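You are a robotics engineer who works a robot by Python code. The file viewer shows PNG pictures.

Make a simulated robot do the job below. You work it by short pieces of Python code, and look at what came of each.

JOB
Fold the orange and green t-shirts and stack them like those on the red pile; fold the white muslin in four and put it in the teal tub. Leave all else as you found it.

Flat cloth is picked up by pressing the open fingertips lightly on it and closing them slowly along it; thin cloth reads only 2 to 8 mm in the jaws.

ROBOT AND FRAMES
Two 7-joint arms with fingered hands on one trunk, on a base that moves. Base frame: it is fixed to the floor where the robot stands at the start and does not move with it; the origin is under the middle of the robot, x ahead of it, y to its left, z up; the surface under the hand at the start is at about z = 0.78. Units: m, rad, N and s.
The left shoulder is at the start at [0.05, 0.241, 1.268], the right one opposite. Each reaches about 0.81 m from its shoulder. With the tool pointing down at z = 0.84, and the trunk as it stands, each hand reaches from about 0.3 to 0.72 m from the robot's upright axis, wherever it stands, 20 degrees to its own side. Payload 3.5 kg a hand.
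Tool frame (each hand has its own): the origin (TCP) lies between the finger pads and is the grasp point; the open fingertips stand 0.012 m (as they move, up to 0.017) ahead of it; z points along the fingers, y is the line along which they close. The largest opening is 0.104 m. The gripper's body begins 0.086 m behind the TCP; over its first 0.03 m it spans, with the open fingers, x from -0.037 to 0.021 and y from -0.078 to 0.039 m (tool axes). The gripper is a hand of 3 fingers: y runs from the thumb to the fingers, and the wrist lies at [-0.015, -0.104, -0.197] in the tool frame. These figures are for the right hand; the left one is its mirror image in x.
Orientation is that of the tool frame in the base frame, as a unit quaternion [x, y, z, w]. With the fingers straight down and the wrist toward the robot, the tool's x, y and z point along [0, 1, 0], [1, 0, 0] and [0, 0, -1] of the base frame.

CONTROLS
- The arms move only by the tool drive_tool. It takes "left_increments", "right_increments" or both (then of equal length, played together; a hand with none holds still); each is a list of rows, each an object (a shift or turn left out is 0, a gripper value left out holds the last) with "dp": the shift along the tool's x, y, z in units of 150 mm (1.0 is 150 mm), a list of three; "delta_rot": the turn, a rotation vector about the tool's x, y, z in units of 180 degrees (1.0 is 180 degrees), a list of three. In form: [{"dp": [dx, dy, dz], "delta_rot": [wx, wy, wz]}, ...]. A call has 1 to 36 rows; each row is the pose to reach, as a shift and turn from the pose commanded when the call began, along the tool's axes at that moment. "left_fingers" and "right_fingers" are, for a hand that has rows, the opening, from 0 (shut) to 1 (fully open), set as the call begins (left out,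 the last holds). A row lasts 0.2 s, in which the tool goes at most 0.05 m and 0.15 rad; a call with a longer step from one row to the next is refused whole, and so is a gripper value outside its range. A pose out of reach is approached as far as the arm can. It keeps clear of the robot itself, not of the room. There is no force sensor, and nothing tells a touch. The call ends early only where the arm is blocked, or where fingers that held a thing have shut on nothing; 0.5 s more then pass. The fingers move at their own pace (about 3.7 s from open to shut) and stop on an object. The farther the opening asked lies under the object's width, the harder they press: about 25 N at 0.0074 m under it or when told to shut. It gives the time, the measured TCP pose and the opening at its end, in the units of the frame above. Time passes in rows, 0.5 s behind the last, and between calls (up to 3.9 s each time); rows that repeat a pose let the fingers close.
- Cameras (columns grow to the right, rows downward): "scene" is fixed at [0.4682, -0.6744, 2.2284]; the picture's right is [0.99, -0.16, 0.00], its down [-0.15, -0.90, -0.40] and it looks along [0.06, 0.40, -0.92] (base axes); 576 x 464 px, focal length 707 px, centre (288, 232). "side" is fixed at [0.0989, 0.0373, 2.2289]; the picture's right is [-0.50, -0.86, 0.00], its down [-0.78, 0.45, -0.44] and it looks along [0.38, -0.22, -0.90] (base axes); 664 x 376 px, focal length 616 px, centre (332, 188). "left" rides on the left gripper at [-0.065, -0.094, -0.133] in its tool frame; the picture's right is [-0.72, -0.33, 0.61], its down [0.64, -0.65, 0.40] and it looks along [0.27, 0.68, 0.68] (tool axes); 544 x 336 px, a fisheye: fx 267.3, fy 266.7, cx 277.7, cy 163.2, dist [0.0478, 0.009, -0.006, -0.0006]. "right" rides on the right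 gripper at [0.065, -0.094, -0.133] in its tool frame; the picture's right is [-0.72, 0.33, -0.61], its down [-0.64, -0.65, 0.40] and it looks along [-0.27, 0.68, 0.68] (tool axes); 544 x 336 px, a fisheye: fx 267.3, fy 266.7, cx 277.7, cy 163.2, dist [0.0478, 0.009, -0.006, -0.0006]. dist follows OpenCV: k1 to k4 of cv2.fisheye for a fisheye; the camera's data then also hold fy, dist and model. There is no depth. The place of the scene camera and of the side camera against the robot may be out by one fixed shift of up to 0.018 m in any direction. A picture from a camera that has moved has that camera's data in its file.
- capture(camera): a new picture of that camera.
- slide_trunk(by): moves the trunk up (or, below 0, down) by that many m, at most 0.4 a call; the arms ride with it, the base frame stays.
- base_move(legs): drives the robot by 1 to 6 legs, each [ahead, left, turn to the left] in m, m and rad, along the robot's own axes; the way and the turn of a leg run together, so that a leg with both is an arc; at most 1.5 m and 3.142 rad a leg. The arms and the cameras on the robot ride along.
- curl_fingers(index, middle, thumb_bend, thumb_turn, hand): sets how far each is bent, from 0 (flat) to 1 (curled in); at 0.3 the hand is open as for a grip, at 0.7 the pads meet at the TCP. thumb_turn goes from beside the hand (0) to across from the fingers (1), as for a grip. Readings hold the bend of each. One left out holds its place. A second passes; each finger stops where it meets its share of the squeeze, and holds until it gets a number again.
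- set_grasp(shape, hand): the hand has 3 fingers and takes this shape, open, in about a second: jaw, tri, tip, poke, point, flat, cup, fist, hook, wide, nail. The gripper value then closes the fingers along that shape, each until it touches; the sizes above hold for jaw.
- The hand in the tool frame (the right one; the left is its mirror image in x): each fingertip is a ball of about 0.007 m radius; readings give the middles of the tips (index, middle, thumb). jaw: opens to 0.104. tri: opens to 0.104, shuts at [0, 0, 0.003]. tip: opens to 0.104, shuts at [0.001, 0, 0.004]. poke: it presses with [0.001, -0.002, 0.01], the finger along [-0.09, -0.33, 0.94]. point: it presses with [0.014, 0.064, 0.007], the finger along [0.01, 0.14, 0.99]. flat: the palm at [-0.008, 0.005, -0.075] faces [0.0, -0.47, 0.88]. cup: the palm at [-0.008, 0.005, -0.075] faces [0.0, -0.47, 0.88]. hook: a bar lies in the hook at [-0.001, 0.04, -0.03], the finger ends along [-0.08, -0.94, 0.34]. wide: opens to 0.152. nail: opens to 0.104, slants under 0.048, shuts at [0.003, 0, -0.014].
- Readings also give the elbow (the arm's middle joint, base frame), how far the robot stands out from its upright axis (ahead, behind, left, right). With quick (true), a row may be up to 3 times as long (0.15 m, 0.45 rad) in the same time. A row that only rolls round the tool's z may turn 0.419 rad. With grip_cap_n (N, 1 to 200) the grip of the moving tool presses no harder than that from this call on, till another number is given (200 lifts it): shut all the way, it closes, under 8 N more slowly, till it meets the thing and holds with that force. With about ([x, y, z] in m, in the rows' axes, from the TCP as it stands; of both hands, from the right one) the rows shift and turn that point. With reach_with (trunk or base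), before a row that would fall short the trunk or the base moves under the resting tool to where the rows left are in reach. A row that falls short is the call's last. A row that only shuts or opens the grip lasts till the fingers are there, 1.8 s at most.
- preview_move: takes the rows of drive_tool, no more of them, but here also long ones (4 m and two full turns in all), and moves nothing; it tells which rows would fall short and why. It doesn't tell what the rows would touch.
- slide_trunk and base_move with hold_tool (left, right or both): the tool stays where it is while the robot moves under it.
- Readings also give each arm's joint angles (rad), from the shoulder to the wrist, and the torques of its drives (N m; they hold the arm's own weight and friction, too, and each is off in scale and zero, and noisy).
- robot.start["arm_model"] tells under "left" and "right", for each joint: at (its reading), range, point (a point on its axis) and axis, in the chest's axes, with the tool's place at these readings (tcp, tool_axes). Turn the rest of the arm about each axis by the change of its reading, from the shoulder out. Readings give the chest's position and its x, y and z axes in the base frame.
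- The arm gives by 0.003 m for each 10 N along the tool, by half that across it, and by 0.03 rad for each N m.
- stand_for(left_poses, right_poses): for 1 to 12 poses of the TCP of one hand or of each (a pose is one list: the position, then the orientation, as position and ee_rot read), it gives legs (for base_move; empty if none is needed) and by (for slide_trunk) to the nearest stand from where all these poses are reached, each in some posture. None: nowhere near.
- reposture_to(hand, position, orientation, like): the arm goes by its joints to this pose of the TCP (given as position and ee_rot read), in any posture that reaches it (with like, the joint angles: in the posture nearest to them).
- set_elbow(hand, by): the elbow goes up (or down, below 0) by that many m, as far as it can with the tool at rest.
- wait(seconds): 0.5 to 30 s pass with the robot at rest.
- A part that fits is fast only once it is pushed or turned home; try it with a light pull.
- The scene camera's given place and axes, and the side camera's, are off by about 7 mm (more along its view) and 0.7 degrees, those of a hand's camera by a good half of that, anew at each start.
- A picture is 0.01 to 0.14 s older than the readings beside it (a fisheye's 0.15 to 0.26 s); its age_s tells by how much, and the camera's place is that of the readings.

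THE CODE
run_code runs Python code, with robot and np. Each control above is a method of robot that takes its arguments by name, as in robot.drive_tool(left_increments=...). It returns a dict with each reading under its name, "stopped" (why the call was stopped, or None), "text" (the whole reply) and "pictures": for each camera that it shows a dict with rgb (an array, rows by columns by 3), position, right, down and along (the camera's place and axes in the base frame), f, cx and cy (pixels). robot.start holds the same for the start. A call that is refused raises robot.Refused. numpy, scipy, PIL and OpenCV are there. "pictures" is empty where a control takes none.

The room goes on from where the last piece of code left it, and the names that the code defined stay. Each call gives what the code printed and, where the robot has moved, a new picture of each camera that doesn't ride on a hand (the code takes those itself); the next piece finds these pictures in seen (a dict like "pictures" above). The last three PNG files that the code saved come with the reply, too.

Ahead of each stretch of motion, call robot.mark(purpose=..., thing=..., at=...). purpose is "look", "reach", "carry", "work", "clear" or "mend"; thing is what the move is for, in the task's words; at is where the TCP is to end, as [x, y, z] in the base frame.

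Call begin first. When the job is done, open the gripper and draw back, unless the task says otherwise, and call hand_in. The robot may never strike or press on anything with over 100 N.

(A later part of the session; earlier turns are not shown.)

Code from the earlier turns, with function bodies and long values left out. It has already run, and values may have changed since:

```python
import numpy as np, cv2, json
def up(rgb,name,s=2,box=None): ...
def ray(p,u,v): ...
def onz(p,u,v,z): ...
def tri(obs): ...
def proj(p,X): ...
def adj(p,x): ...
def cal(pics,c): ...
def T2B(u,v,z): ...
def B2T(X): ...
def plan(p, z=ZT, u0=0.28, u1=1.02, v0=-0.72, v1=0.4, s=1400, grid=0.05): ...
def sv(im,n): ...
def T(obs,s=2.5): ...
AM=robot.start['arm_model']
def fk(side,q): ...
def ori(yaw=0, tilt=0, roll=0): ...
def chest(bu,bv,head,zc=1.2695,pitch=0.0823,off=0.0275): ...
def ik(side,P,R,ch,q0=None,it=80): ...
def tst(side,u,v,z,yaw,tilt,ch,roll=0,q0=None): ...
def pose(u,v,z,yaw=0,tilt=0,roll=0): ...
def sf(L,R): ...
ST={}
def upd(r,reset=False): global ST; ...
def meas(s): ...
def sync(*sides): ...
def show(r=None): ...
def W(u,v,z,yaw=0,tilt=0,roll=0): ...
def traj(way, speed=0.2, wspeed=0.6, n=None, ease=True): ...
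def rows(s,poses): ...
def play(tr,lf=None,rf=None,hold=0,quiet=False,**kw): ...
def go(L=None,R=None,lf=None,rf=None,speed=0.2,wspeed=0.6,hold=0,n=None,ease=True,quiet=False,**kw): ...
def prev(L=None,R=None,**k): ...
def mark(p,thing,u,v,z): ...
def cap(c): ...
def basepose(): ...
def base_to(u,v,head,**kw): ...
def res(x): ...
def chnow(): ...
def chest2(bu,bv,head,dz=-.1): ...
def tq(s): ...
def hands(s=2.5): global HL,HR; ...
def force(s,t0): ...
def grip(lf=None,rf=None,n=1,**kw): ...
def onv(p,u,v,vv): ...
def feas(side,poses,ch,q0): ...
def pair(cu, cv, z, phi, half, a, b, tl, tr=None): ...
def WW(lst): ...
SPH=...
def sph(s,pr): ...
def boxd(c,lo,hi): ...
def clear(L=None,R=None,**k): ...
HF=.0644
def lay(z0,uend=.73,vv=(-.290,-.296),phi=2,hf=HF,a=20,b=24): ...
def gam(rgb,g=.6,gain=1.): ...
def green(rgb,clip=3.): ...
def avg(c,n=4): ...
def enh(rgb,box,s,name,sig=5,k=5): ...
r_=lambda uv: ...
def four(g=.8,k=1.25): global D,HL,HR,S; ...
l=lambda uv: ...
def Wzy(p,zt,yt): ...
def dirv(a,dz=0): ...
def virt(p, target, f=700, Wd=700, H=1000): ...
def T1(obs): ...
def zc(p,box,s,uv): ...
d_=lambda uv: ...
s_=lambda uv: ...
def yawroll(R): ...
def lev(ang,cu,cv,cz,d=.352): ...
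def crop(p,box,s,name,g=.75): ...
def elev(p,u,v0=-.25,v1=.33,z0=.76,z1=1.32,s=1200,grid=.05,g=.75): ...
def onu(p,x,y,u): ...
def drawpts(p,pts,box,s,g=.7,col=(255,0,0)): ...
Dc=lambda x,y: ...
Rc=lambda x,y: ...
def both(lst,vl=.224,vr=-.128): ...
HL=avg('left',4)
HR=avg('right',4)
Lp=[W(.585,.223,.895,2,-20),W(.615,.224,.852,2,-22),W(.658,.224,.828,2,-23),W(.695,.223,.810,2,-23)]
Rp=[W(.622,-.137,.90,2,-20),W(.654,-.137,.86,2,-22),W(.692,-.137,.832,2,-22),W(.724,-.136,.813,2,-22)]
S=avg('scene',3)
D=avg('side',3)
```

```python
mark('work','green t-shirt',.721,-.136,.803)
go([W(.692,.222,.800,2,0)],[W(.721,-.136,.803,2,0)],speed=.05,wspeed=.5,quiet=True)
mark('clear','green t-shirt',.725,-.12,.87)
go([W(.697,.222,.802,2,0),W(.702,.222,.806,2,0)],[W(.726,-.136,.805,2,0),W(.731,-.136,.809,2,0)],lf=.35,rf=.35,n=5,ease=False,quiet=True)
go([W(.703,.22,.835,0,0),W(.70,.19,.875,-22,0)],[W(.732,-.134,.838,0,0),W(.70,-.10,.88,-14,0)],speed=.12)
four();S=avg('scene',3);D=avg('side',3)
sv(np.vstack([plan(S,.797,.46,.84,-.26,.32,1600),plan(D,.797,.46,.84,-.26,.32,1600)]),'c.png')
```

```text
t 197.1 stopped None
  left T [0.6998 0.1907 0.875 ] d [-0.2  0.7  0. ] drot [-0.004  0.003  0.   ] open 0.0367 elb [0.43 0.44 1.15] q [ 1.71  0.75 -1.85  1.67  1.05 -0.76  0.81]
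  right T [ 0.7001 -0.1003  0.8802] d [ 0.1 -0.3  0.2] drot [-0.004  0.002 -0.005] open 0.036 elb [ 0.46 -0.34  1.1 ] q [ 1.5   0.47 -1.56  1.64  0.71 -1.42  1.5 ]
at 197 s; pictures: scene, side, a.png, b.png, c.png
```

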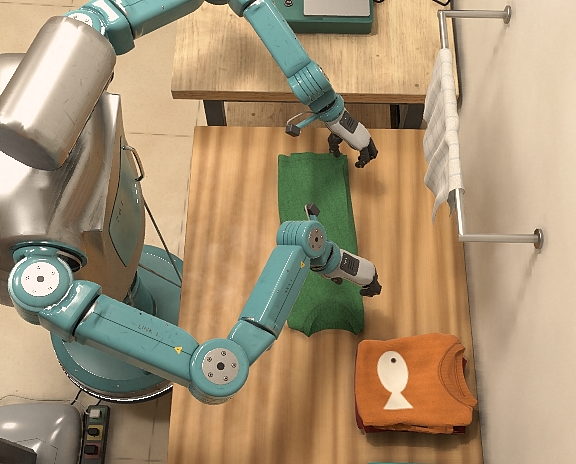

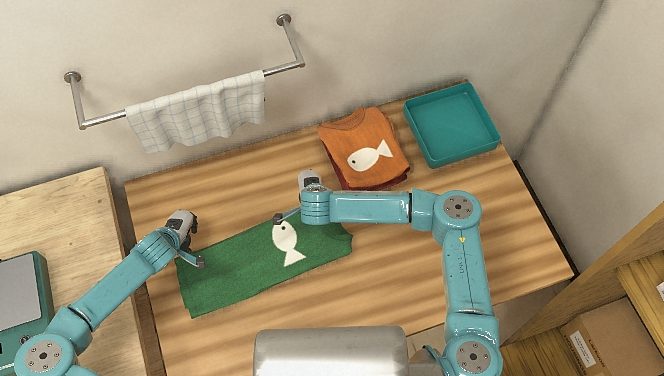

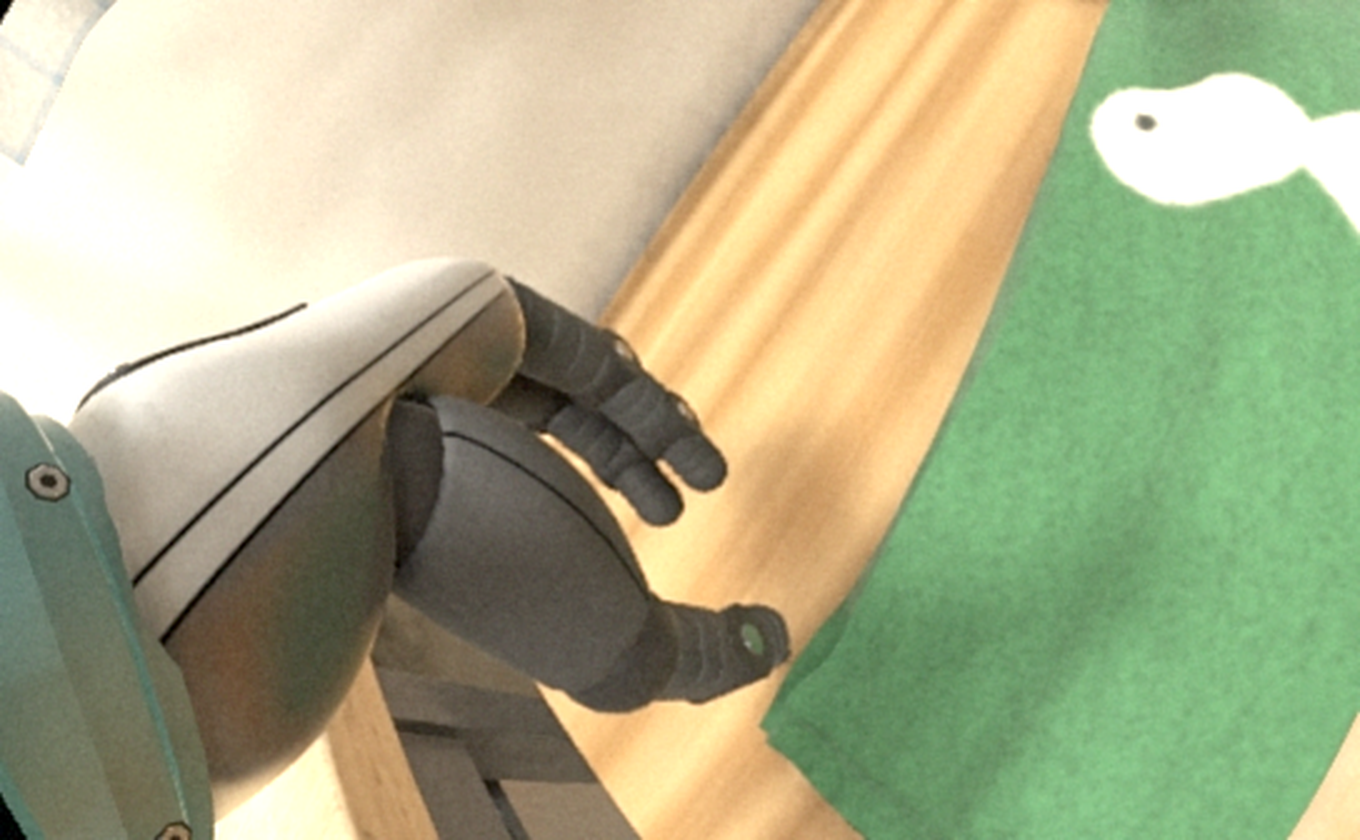

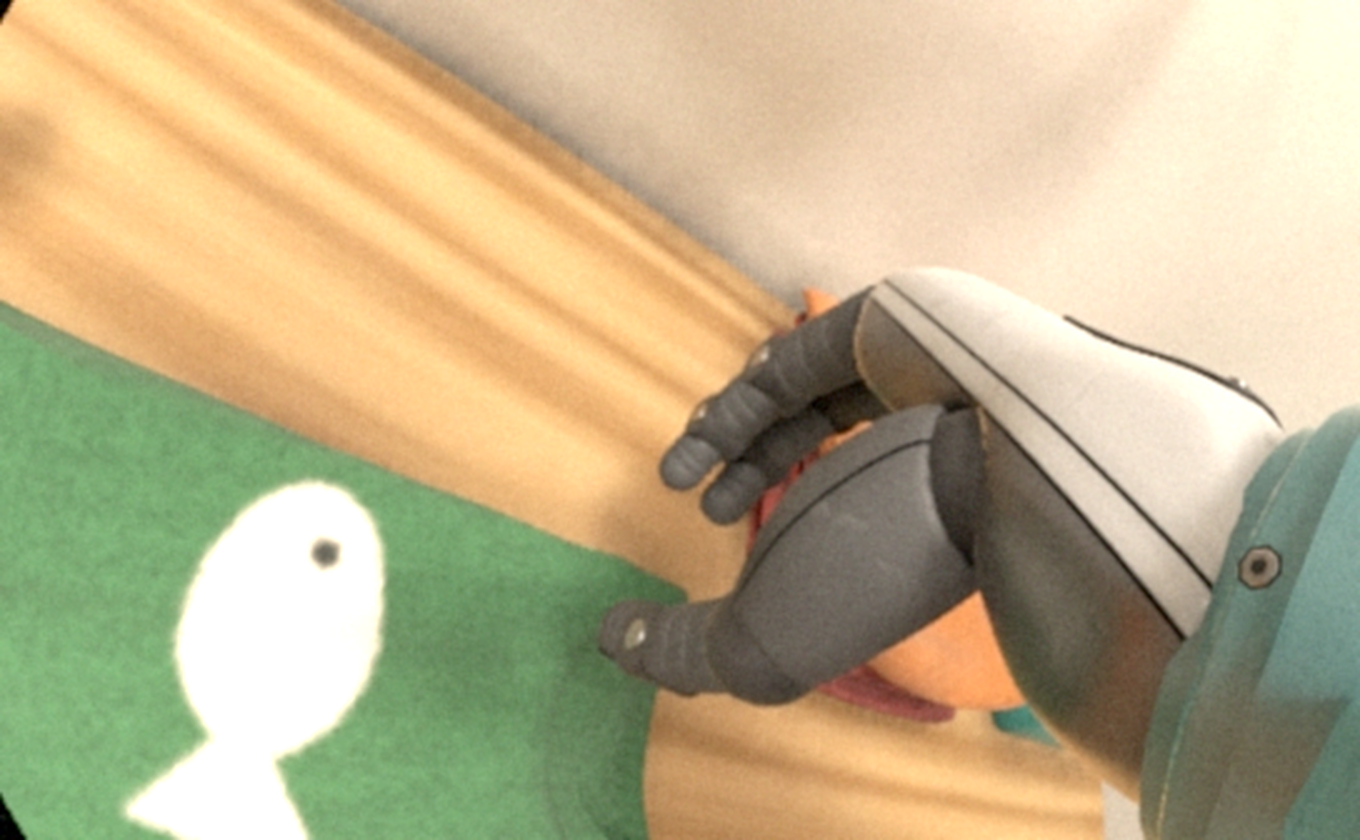

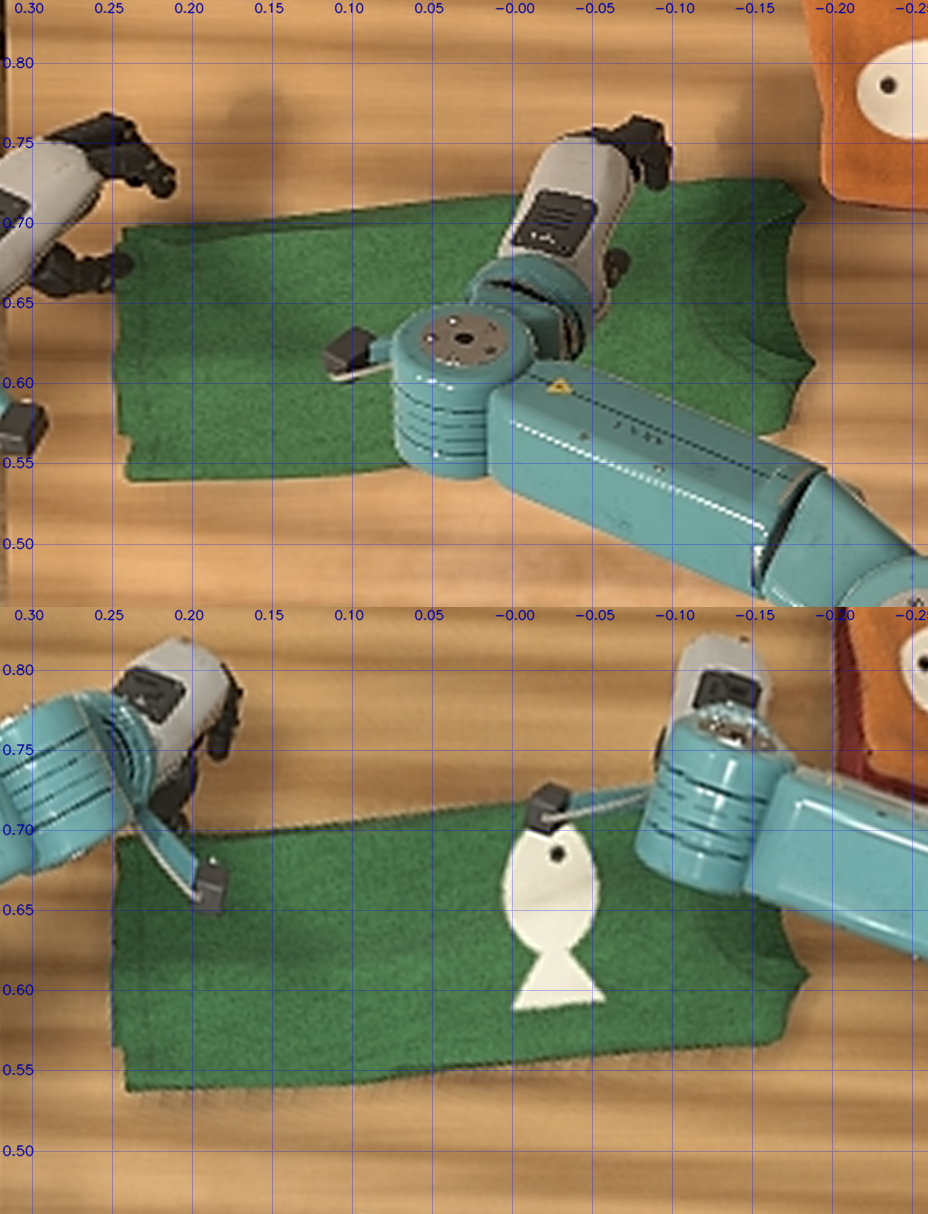

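```python
def pair2(cu,cv,z,phi,half,a,b,tl,ro=0,tr=None,dz=0):
    l_,r2=pair(cu,cv,z,phi,half,a,b,tl,tr)
    return (l_[0],l_[1],l_[2]+dz,l_[3],l_[4],-ro),r2+(ro,)
def gap(p):
    sp=[sph('left',W(*p[0])),sph('right',W(*p[1]))]
    return (np.linalg.norm(sp[0][0][:,None]-sp[1][0][None],axis=2)-SPH[:,3][:,None]-SPH[:,3][None]).min()
print(SPH)
print('orange',gap(pair2(.669,.054,.825,-83,HF,20,24,-11)))
for half,a,b,ro in[(.055,16,16,9),(.055,18,22,7),(.055,14,22,9),(.055,12,24,10),(.057,16,24,6),(.055,10,20,12)]:
    p=pair2(.632,.045,.797,-86,half,a,b,0,ro);print(half,a,b,ro,'gap %.3f'%gap(p))
p=pair2(.632,.045,.797,-86,.055,14,22,0,9)
for bb in[(.108,.015,0),(.15,.01,-4),(.187,.01,-4)]:
    ch=chest2(*bb);print(bb)
    tst('left',*p[0][:5],ch,p[0][5],ST['left_joint angles']);tst('right',*p[1][:5],ch,p[1][5],ST['right_joint angles'])
HL=avg('left',3);HR=avg('right',3);D=avg('side',3)
sv(plan(HL,.80,.5,.78,-.1,.28,3000,.02),'a.png');crop(D,(160,195,370,330),5,'b.png',.65)
```

```text
[[ 0.     0.03  -0.02   0.02 ]
 [ 0.     0.04  -0.055  0.022]
 [ 0.    -0.03  -0.02   0.014]
 [ 0.    -0.04  -0.06   0.022]
 [-0.005  0.015 -0.09   0.032]
 [-0.008 -0.02  -0.11   0.035]
 [-0.012 -0.05  -0.14   0.038]
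 [-0.015 -0.08  -0.17   0.045]
 [-0.015 -0.104 -0.197  0.05 ]
 [ 0.068 -0.1   -0.142  0.023]
 [ 0.04  -0.09  -0.155  0.012]]
orange 0.010050034083314022
0.055 16 16 9 gap 0.033
0.055 18 22 7 gap 0.038
0.055 14 22 9 gap 0.040
0.055 12 24 10 gap 0.045
0.057 16 24 6 gap 0.037
0.055 10 20 12 gap 0.044
(0.108, 0.015, 0)
left (np.float64(0.6868660227642903), np.float64(0.048836606055926886), 0.797, -100, 0) err 0.0192 [ 1.35 -0.01 -1.2   0.4   1.75 -1.39 -1.44] elb [0.47 0.23 1.06] wr [0.73 0.15 0.99]
right (np.float64(0.5771339772357097), np.float64(0.04116339394407311), 0.797, -64, 0) err 0.0003 [ 1.21 -0.13 -1.58  1.34  0.58 -1.99  2.56] elb [ 0.44 -0.16  1.02] wr [0.49 0.11 0.99]
(0.15, 0.01, -4)
left (np.float64(0.6868660227642903), np.float64(0.048836606055926886), 0.797, -100, 0) err 0.0001 [ 1.4   0.32 -1.57  0.91  2.07 -1.17 -1.24] elb [0.53 0.29 1.07] wr [0.75 0.14 0.99]
right (np.float64(0.5771339772357097), np.float64(0.04116339394407311), 0.797, -64, 0) err 0.0051 [ 1.24 -0.21 -1.69  1.39  0.68 -1.99  2.68] elb [ 0.47 -0.16  1.03] wr [0.49 0.11 0.99]
(0.187, 0.01, -4)
left (np.float64(0.6868660227642903), np.float64(0.048836606055926886), 0.797, -100, 0) err 0.0001 [ 1.4   0.44 -1.62  1.19  2.04 -1.05 -1.1 ] elb [0.56 0.33 1.07] wr [0.75 0.14 0.99]
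right (np.float64(0.5771339772357097), np.float64(0.04116339394407311), 0.797, -64, 0) err 0.0094 [ 1.29 -0.22 -1.8   1.51  0.83 -1.99  2.86] elb [ 0.51 -0.16  1.04] wr [0.49 0.11 0.99]
at 197 s; pictures: a.png, b.png
```

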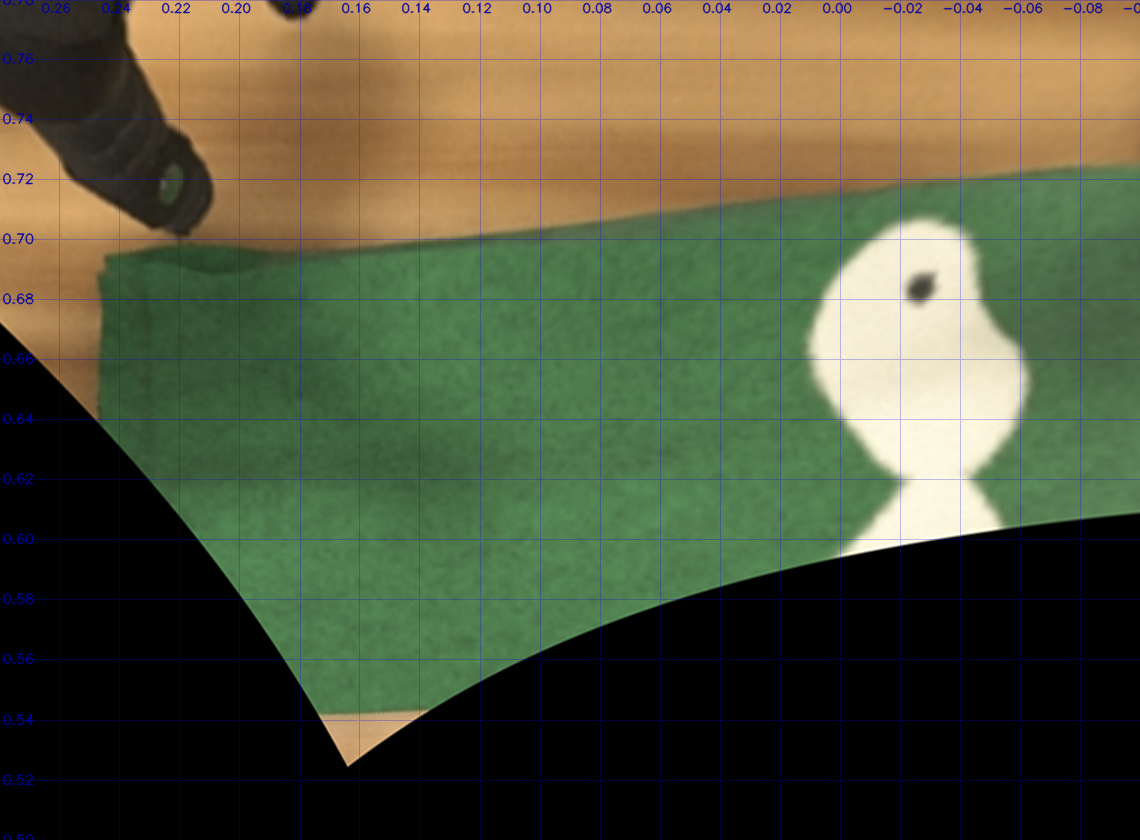

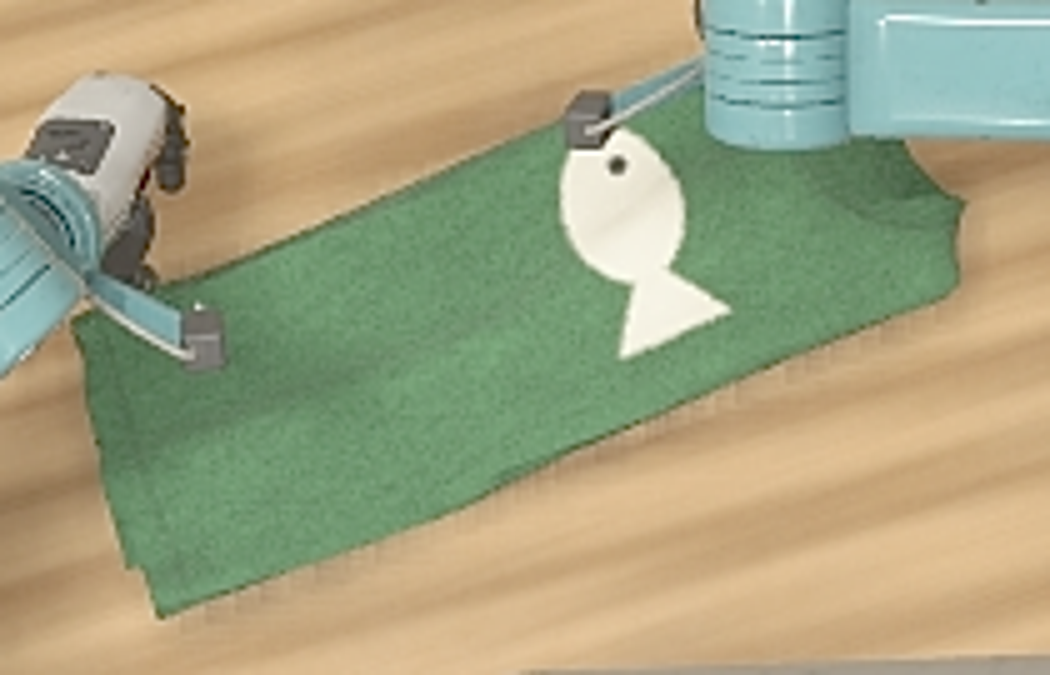

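```python
def marg(side,a,ch,q0):
    q,e,pts=ik(side,T2B(*a[:3]),ori(*a[3:]),ch,q0,it=120);rg=np.array(AM[side]['range'])
    return e,np.minimum(q-rg[:,0],rg[:,1]-q).min(),q,pts
def P2(a,b,rl,rr,half=.055,z=.797,cu=.631,cv=.045,phi=-86,tl=0,tr=0):
    l_,r2=pair(cu,cv,z,phi,half,a,b,tl,tr);return l_+(-rl,),r2+(rr,)
for c_ in[(12,28,9,0),(8,28,10,2),(16,26,6,0),(20,28,3,0),(4,30,12,2),(14,30,4,2),(18,30,0,2)]:
    p=P2(*c_);print(c_,'gap %.3f'%gap(p))
    for bb in[(.108,.015,0),(.15,.015,-4),(.15,.015,-10),(.17,.03,-6),(.187,.01,-4),(.187,.01,-12)]:
        ch=chest2(*bb);l_=marg('left',p[0],ch,ST['left_joint angles']);r2=marg('right',p[1],ch,ST['right_joint angles'])
        print('   ',bb,'L e%.3f m%.2f q4 %.2f'%(l_[0],l_[1],l_[2][3]),' R e%.3f m%.2f'%r2[:2],r2[2].round(2))
```

```text
(12, 28, 9, 0) gap 0.029
    (0.108, 0.015, 0) L e0.015 m0.36 q4 0.39  R e0.000 m0.04 [ 1.26 -0.16 -1.6   1.25  0.69 -1.96  2.38]
    (0.15, 0.015, -4) L e0.000 m0.73 q4 0.94  R e0.000 m0.02 [ 1.28 -0.23 -1.69  1.33  0.77 -1.99  2.49]
    (0.15, 0.015, -10) L e0.000 m0.80 q4 1.15  R e0.000 m0.04 [ 1.21 -0.35 -1.65  1.2   0.64 -1.97  2.35]
    (0.17, 0.03, -6) L e0.000 m0.82 q4 1.14  R e0.000 m0.02 [ 1.31 -0.21 -1.76  1.43  0.84 -1.99  2.57]
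    (0.187, 0.01, -4) L e0.000 m0.84 q4 1.22  R e0.000 m0.02 [ 1.34 -0.25 -1.8   1.44  0.93 -1.98  2.67]
    (0.187, 0.01, -12) L e0.000 m0.84 q4 1.43  R e0.008 m0.02 [ 1.27 -0.38 -1.78  1.29  0.8  -1.97  2.5 ]
(8, 28, 10, 2) gap 0.029
    (0.108, 0.015, 0) L e0.012 m0.32 q4 0.36  R e0.000 m0.04 [ 1.25 -0.14 -1.59  1.29  0.65 -1.97  2.41]
    (0.15, 0.015, -4) L e0.000 m0.75 q4 0.98  R e0.000 m0.02 [ 1.27 -0.21 -1.7   1.37  0.75 -1.99  2.52]
    (0.15, 0.015, -10) L e0.000 m0.81 q4 1.17  R e0.000 m0.03 [ 1.2  -0.33 -1.65  1.24  0.61 -1.97  2.37]
    (0.17, 0.03, -6) L e0.000 m0.84 q4 1.17  R e0.000 m0.02 [ 1.3  -0.2  -1.76  1.46  0.81 -1.99  2.6 ]
    (0.187, 0.01, -4) L e0.000 m0.85 q4 1.25  R e0.000 m0.02 [ 1.33 -0.24 -1.8   1.47  0.89 -1.99  2.7 ]
    (0.187, 0.01, -12) L e0.000 m0.85 q4 1.45  R e0.000 m0.02 [ 1.24 -0.37 -1.76  1.32  0.73 -1.99  2.51]
(16, 26, 6, 0) gap 0.024
    (0.108, 0.015, 0) L e0.012 m0.40 q4 0.45  R e0.000 m0.03 [ 1.26 -0.17 -1.59  1.22  0.7  -1.97  2.4 ]
    (0.15, 0.015, -4) L e0.000 m0.74 q4 0.97  R e0.000 m0.02 [ 1.29 -0.24 -1.7   1.31  0.8  -1.98  2.52]
    (0.15, 0.015, -10) L e0.000 m0.81 q4 1.17  R e0.000 m0.03 [ 1.21 -0.36 -1.65  1.17  0.65 -1.98  2.37]
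    (0.17, 0.03, -6) L e0.000 m0.83 q4 1.16  R e0.000 m0.02 [ 1.32 -0.23 -1.76  1.41  0.87 -1.99  2.6 ]
    (0.187, 0.01, -4) L e0.000 m0.85 q4 1.25  R e0.000 m0.02 [ 1.34 -0.26 -1.8   1.42  0.95 -1.99  2.69]
    (0.187, 0.01, -12) L e0.000 m0.85 q4 1.45  R e0.013 m0.02 [ 1.27 -0.38 -1.77  1.26  0.81 -1.98  2.52]
(20, 28, 3, 0) gap 0.029
    (0.108, 0.015, 0) L e0.010 m0.05 q4 0.08  R e0.000 m0.04 [ 1.26 -0.16 -1.6   1.25  0.69 -1.96  2.38]
    (0.15, 0.015, -4) L e0.000 m0.75 q4 1.00  R e0.000 m0.02 [ 1.28 -0.23 -1.69  1.33  0.77 -1.99  2.49]
    (0.15, 0.015, -10) L e0.000 m0.82 q4 1.20  R e0.000 m0.04 [ 1.21 -0.35 -1.65  1.2   0.64 -1.97  2.35]
    (0.17, 0.03, -6) L e0.000 m0.83 q4 1.19  R e0.000 m0.02 [ 1.31 -0.21 -1.76  1.43  0.84 -1.99  2.57]
    (0.187, 0.01, -4) L e0.000 m0.85 q4 1.27  R e0.000 m0.02 [ 1.34 -0.25 -1.8   1.44  0.93 -1.98  2.67]
    (0.187, 0.01, -12) L e0.000 m0.86 q4 1.47  R e0.008 m0.02 [ 1.27 -0.38 -1.78  1.29  0.8  -1.97  2.5 ]
(4, 30, 12, 2) gap 0.032
    (0.108, 0.015, 0) L e0.012 m0.32 q4 0.35  R e0.000 m0.05 [ 1.25 -0.13 -1.6   1.31  0.65 -1.96  2.39]
    (0.15, 0.015, -4) L e0.000 m0.76 q4 0.98  R e0.000 m0.02 [ 1.26 -0.2  -1.69  1.39  0.71 -1.99  2.49]
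    (0.15, 0.015, -10) L e0.000 m0.81 q4 1.18  R e0.000 m0.04 [ 1.2  -0.32 -1.65  1.26  0.6  -1.96  2.35]
    (0.17, 0.03, -6) L e0.000 m0.84 q4 1.17  R e0.000 m0.02 [ 1.29 -0.19 -1.75  1.48  0.78 -1.99  2.56]
    (0.187, 0.01, -4) L e0.000 m0.85 q4 1.25  R e0.000 m0.02 [ 1.32 -0.23 -1.8   1.49  0.87 -1.99  2.67]
    (0.187, 0.01, -12) L e0.000 m0.85 q4 1.45  R e0.000 m0.02 [ 1.23 -0.36 -1.75  1.35  0.71 -1.99  2.48]
(14, 30, 4, 2) gap 0.028
    (0.108, 0.015, 0) L e0.002 m0.21 q4 0.24  R e0.000 m0.05 [ 1.25 -0.13 -1.6   1.31  0.65 -1.96  2.39]
    (0.15, 0.015, -4) L e0.000 m0.78 q4 1.06  R e0.000 m0.02 [ 1.26 -0.2  -1.69  1.39  0.71 -1.99  2.49]
    (0.15, 0.015, -10) L e0.000 m0.84 q4 1.24  R e0.000 m0.04 [ 1.2  -0.32 -1.65  1.26  0.6  -1.96  2.35]
    (0.17, 0.03, -6) L e0.000 m0.86 q4 1.24  R e0.000 m0.02 [ 1.29 -0.19 -1.75  1.48  0.78 -1.99  2.56]
    (0.187, 0.01, -4) L e0.000 m0.88 q4 1.32  R e0.000 m0.02 [ 1.32 -0.23 -1.8   1.49  0.87 -1.99  2.67]
    (0.187, 0.01, -12) L e0.000 m0.86 q4 1.51  R e0.000 m0.02 [ 1.23 -0.36 -1.75  1.35  0.71 -1.99  2.48]
(18, 30, 0, 2) gap 0.026
    (0.108, 0.015, 0) L e0.000 m0.42 q4 0.45  R e0.000 m0.05 [ 1.25 -0.13 -1.6   1.31  0.65 -1.96  2.39]
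    (0.15, 0.015, -4) L e0.000 m0.80 q4 1.11  R e0.000 m0.02 [ 1.26 -0.2  -1.69  1.39  0.71 -1.99  2.49]
    (0.15, 0.015, -10) L e0.000 m0.85 q4 1.29  R e0.000 m0.04 [ 1.2  -0.32 -1.65  1.26  0.6  -1.96  2.35]
    (0.17, 0.03, -6) L e0.000 m0.88 q4 1.28  R e0.000 m0.02 [ 1.29 -0.19 -1.75  1.48  0.78 -1.99  2.56]
    (0.187, 0.01, -4) L e0.000 m0.89 q4 1.36  R e0.000 m0.02 [ 1.32 -0.23 -1.8   1.49  0.87 -1.99  2.67]
    (0.187, 0.01, -12) L e0.000 m0.84 q4 1.54  R e0.000 m0.02 [ 1.23 -0.36 -1.75  1.35  0.71 -1.99  2.48]
at 197 s; pictures: none, as the robot has not moved
```

```python
pc=dict(half=.053,cu=.633,cv=.052)
pa=P2(18,28,0,0,z=.84,**pc);pb=P2(18,28,0,0,z=.7925,**pc);print(np.round(pb,3),gap(pb))
Lp=[W(.70,.13,.875,-65,0),W(*pa[0]),W(*pb[0])];Rp=[W(.62,-.02,.875,-38,0),W(*pa[1]),W(*pb[1])]
clear(Lp,Rp);prev(Lp,Rp)
```

```text
[[   0.686    0.056    0.792 -104.       0.       0.   ]
 [   0.58     0.048    0.792  -58.       0.       0.   ]] 0.013278535793810886
15 {'hands': (0.002, 10), 'l muslin': (0.027, 12)}
15 rows: every row is in reach
left fingertips at the last pose, as now bent (base frame): [[0.669, -0.089, 0.789], [0.684, -0.096, 0.789], [0.696, -0.044, 0.789]]
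right fingertips at the last pose, as now bent (base frame): [[0.594, -0.078, 0.789], [0.579, -0.084, 0.789], [0.57, -0.031, 0.789]]
at 197 s; pictures: scene, side
```

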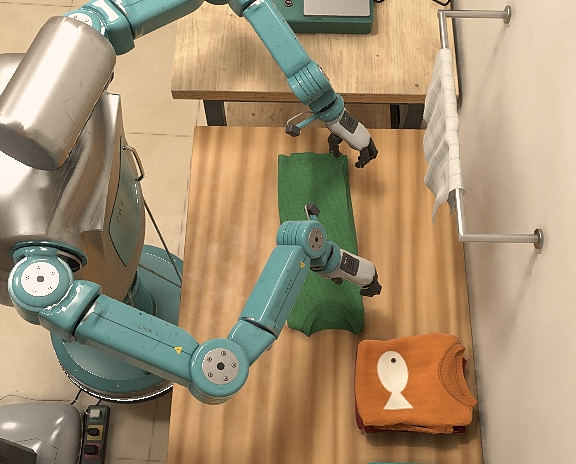

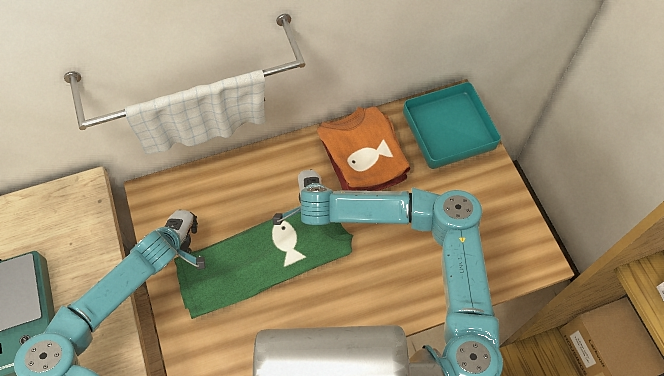

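```python
pa=P2(18,28,0,0,z=.835,**pc)
Lp=[W(.705,.15,.865,-58,0),W(.698,.085,.845,-92,0),W(.689,.058,.822,-104,0),W(*pb[0])]
Rp=[W(.615,-.02,.87,-40,0),W(.578,.04,.845,-58,0),W(.579,.048,.822,-58,0),W(*pb[1])]
clear(Lp,Rp);prev(Lp,Rp)
mark('reach','green t-shirt',*pb[1][:3])
ok=go(Lp,Rp,lf=.5,rf=.5,speed=[.15,.15,.1,.045])
four();S=avg('scene',2);D=avg('side',2)
sv(np.vstack([plan(S,.797,.46,.84,-.26,.32,1600),plan(D,.797,.46,.84,-.26,.32,1600)]),'c.png')
```

```text
14 {'hands': (0.011, 10), 'l muslin': (0.026, 11)}
14 rows: every row is in reach
left fingertips at the last pose, as now bent (base frame): [[0.669, -0.089, 0.789], [0.684, -0.096, 0.789], [0.696, -0.044, 0.789]]
right fingertips at the last pose, as now bent (base frame): [[0.594, -0.078, 0.789], [0.579, -0.084, 0.789], [0.57, -0.031, 0.789]]
t 200.8 stopped None
  left T [0.6853 0.0556 0.7951] d [-0.6 -0.1  2.6] drot [-0.005  0.003 -0.   ] open 0.05 elb [0.47 0.24 1.07] q [ 1.4   0.06 -1.5   0.5   2.05 -1.23 -1.58]
  right T [0.5801 0.0484 0.7953] d [0.  0.1 2.8] drot [-0.004  0.001 -0.004] open 0.0504 elb [ 0.45 -0.14  1.05] q [ 1.32 -0.2  -1.69  1.19  0.79 -1.9   2.42]
at 201 s; pictures: scene, side, a.png, b.png, c.png
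```

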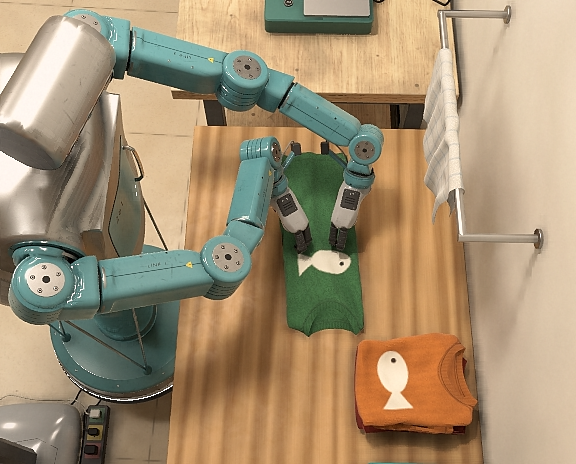

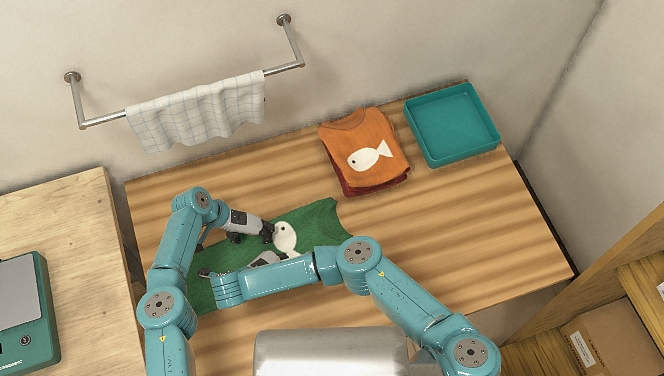

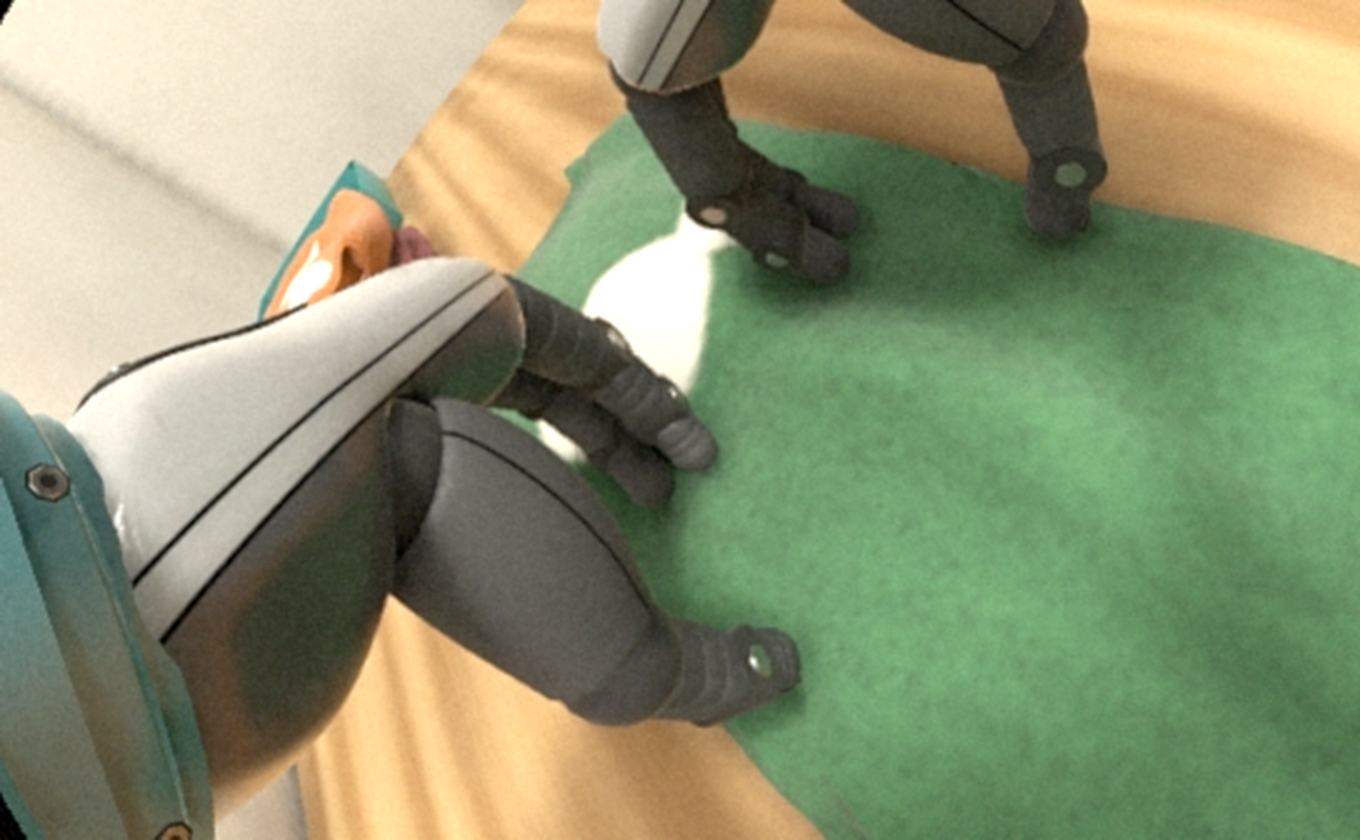

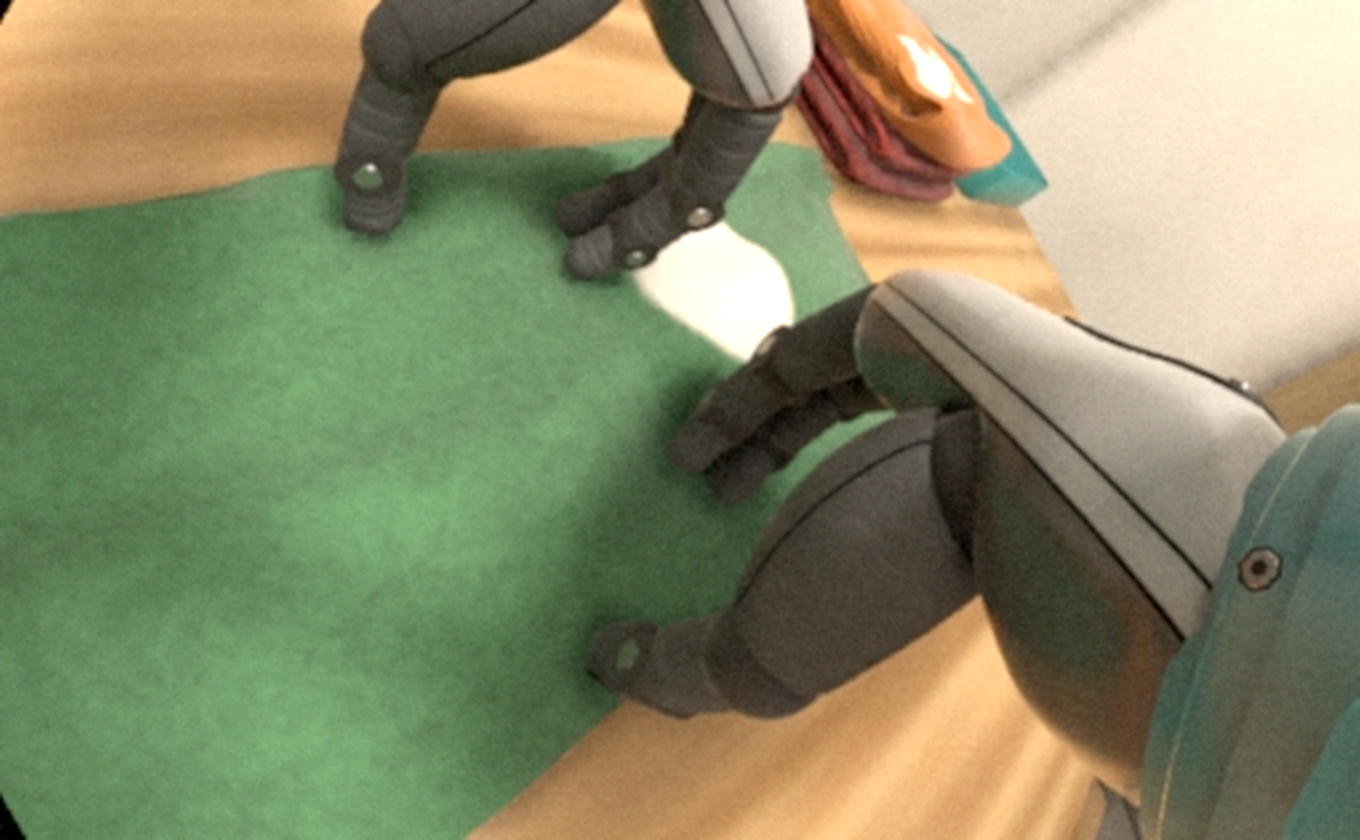

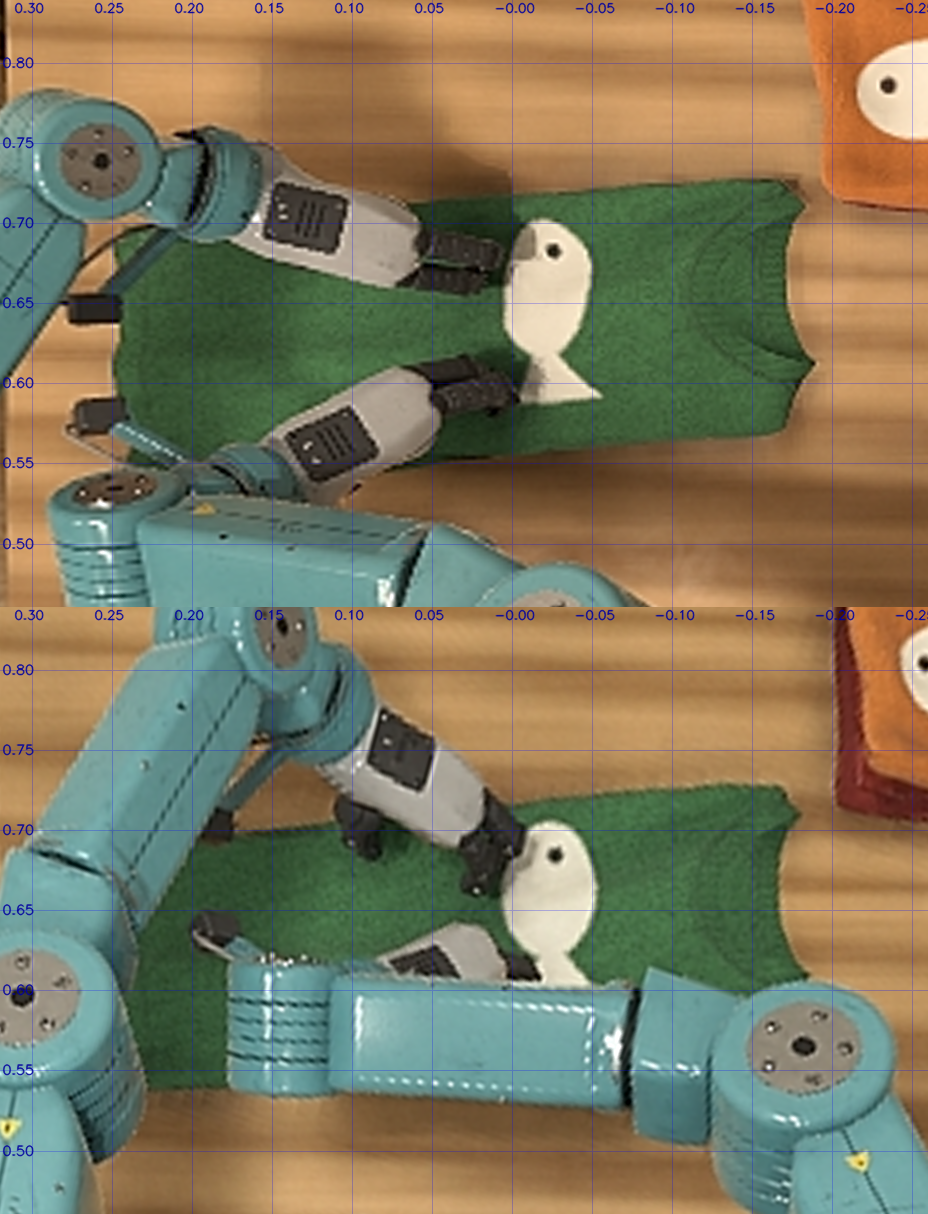

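```python
mark('work','green t-shirt',*pb[1][:3])
grip(0,0,grip_cap_n=16)
print(ST['left_fingertips'],ST['right_fingertips'])
four();S=avg('scene',2);D=avg('side',2)
sv(np.vstack([plan(S,.797,.46,.84,-.26,.32,1600),plan(D,.797,.46,.84,-.26,.32,1600)]),'c.png')
HG=.053
Lp,Rp=WW([pair(.632,.052,.83,-86,HG,18,28,0),pair(.625,.052,.90,-83,HG,19,27,0),pair(.615,.048,.975,-72,HG,21,26,3),pair(.61,.03,1.05,-52,HG,23,25,8)])
clear(Lp,Rp);prev(Lp,Rp)
```

```text
t 203.8 stopped None
  left T [0.6848 0.0547 0.7956] d [-1.1 -1.   3.1] drot [-0.008  0.002 -0.002] open 0.0014 elb [0.47 0.25 1.07] q [ 1.4   0.06 -1.5   0.5   2.05 -1.23 -1.57]
  right T [0.5811 0.0484 0.7961] d [0.9 0.1 3.6] drot [-0.003  0.004 -0.006] open 0.0 elb [ 0.45 -0.14  1.05] q [ 1.32 -0.2  -1.69  1.19  0.79 -1.9   2.42]
[[-0.0065, 0.0065, 0.0037], [0.0096, 0.0082, 0.005], [-0.0012, -0.0115, 0.0029]] [[0.0061, 0.0088, 0.004], [-0.0104, 0.007, 0.0055], [0.0013, -0.009, 0.0043]]
9 {'hands': (0.013, 0), 'l muslin': (0.028, 1)}
9 rows: every row is in reach
left fingertips at the last pose, as now bent (base frame): [[0.647, -0.063, 1.047], [0.663, -0.063, 1.047], [0.651, -0.045, 1.046]]
right fingertips at the last pose, as now bent (base frame): [[0.571, -0.105, 1.047], [0.559, -0.117, 1.046], [0.553, -0.099, 1.045]]
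at 204 s; pictures: scene, side, a.png, b.png, c.png
```

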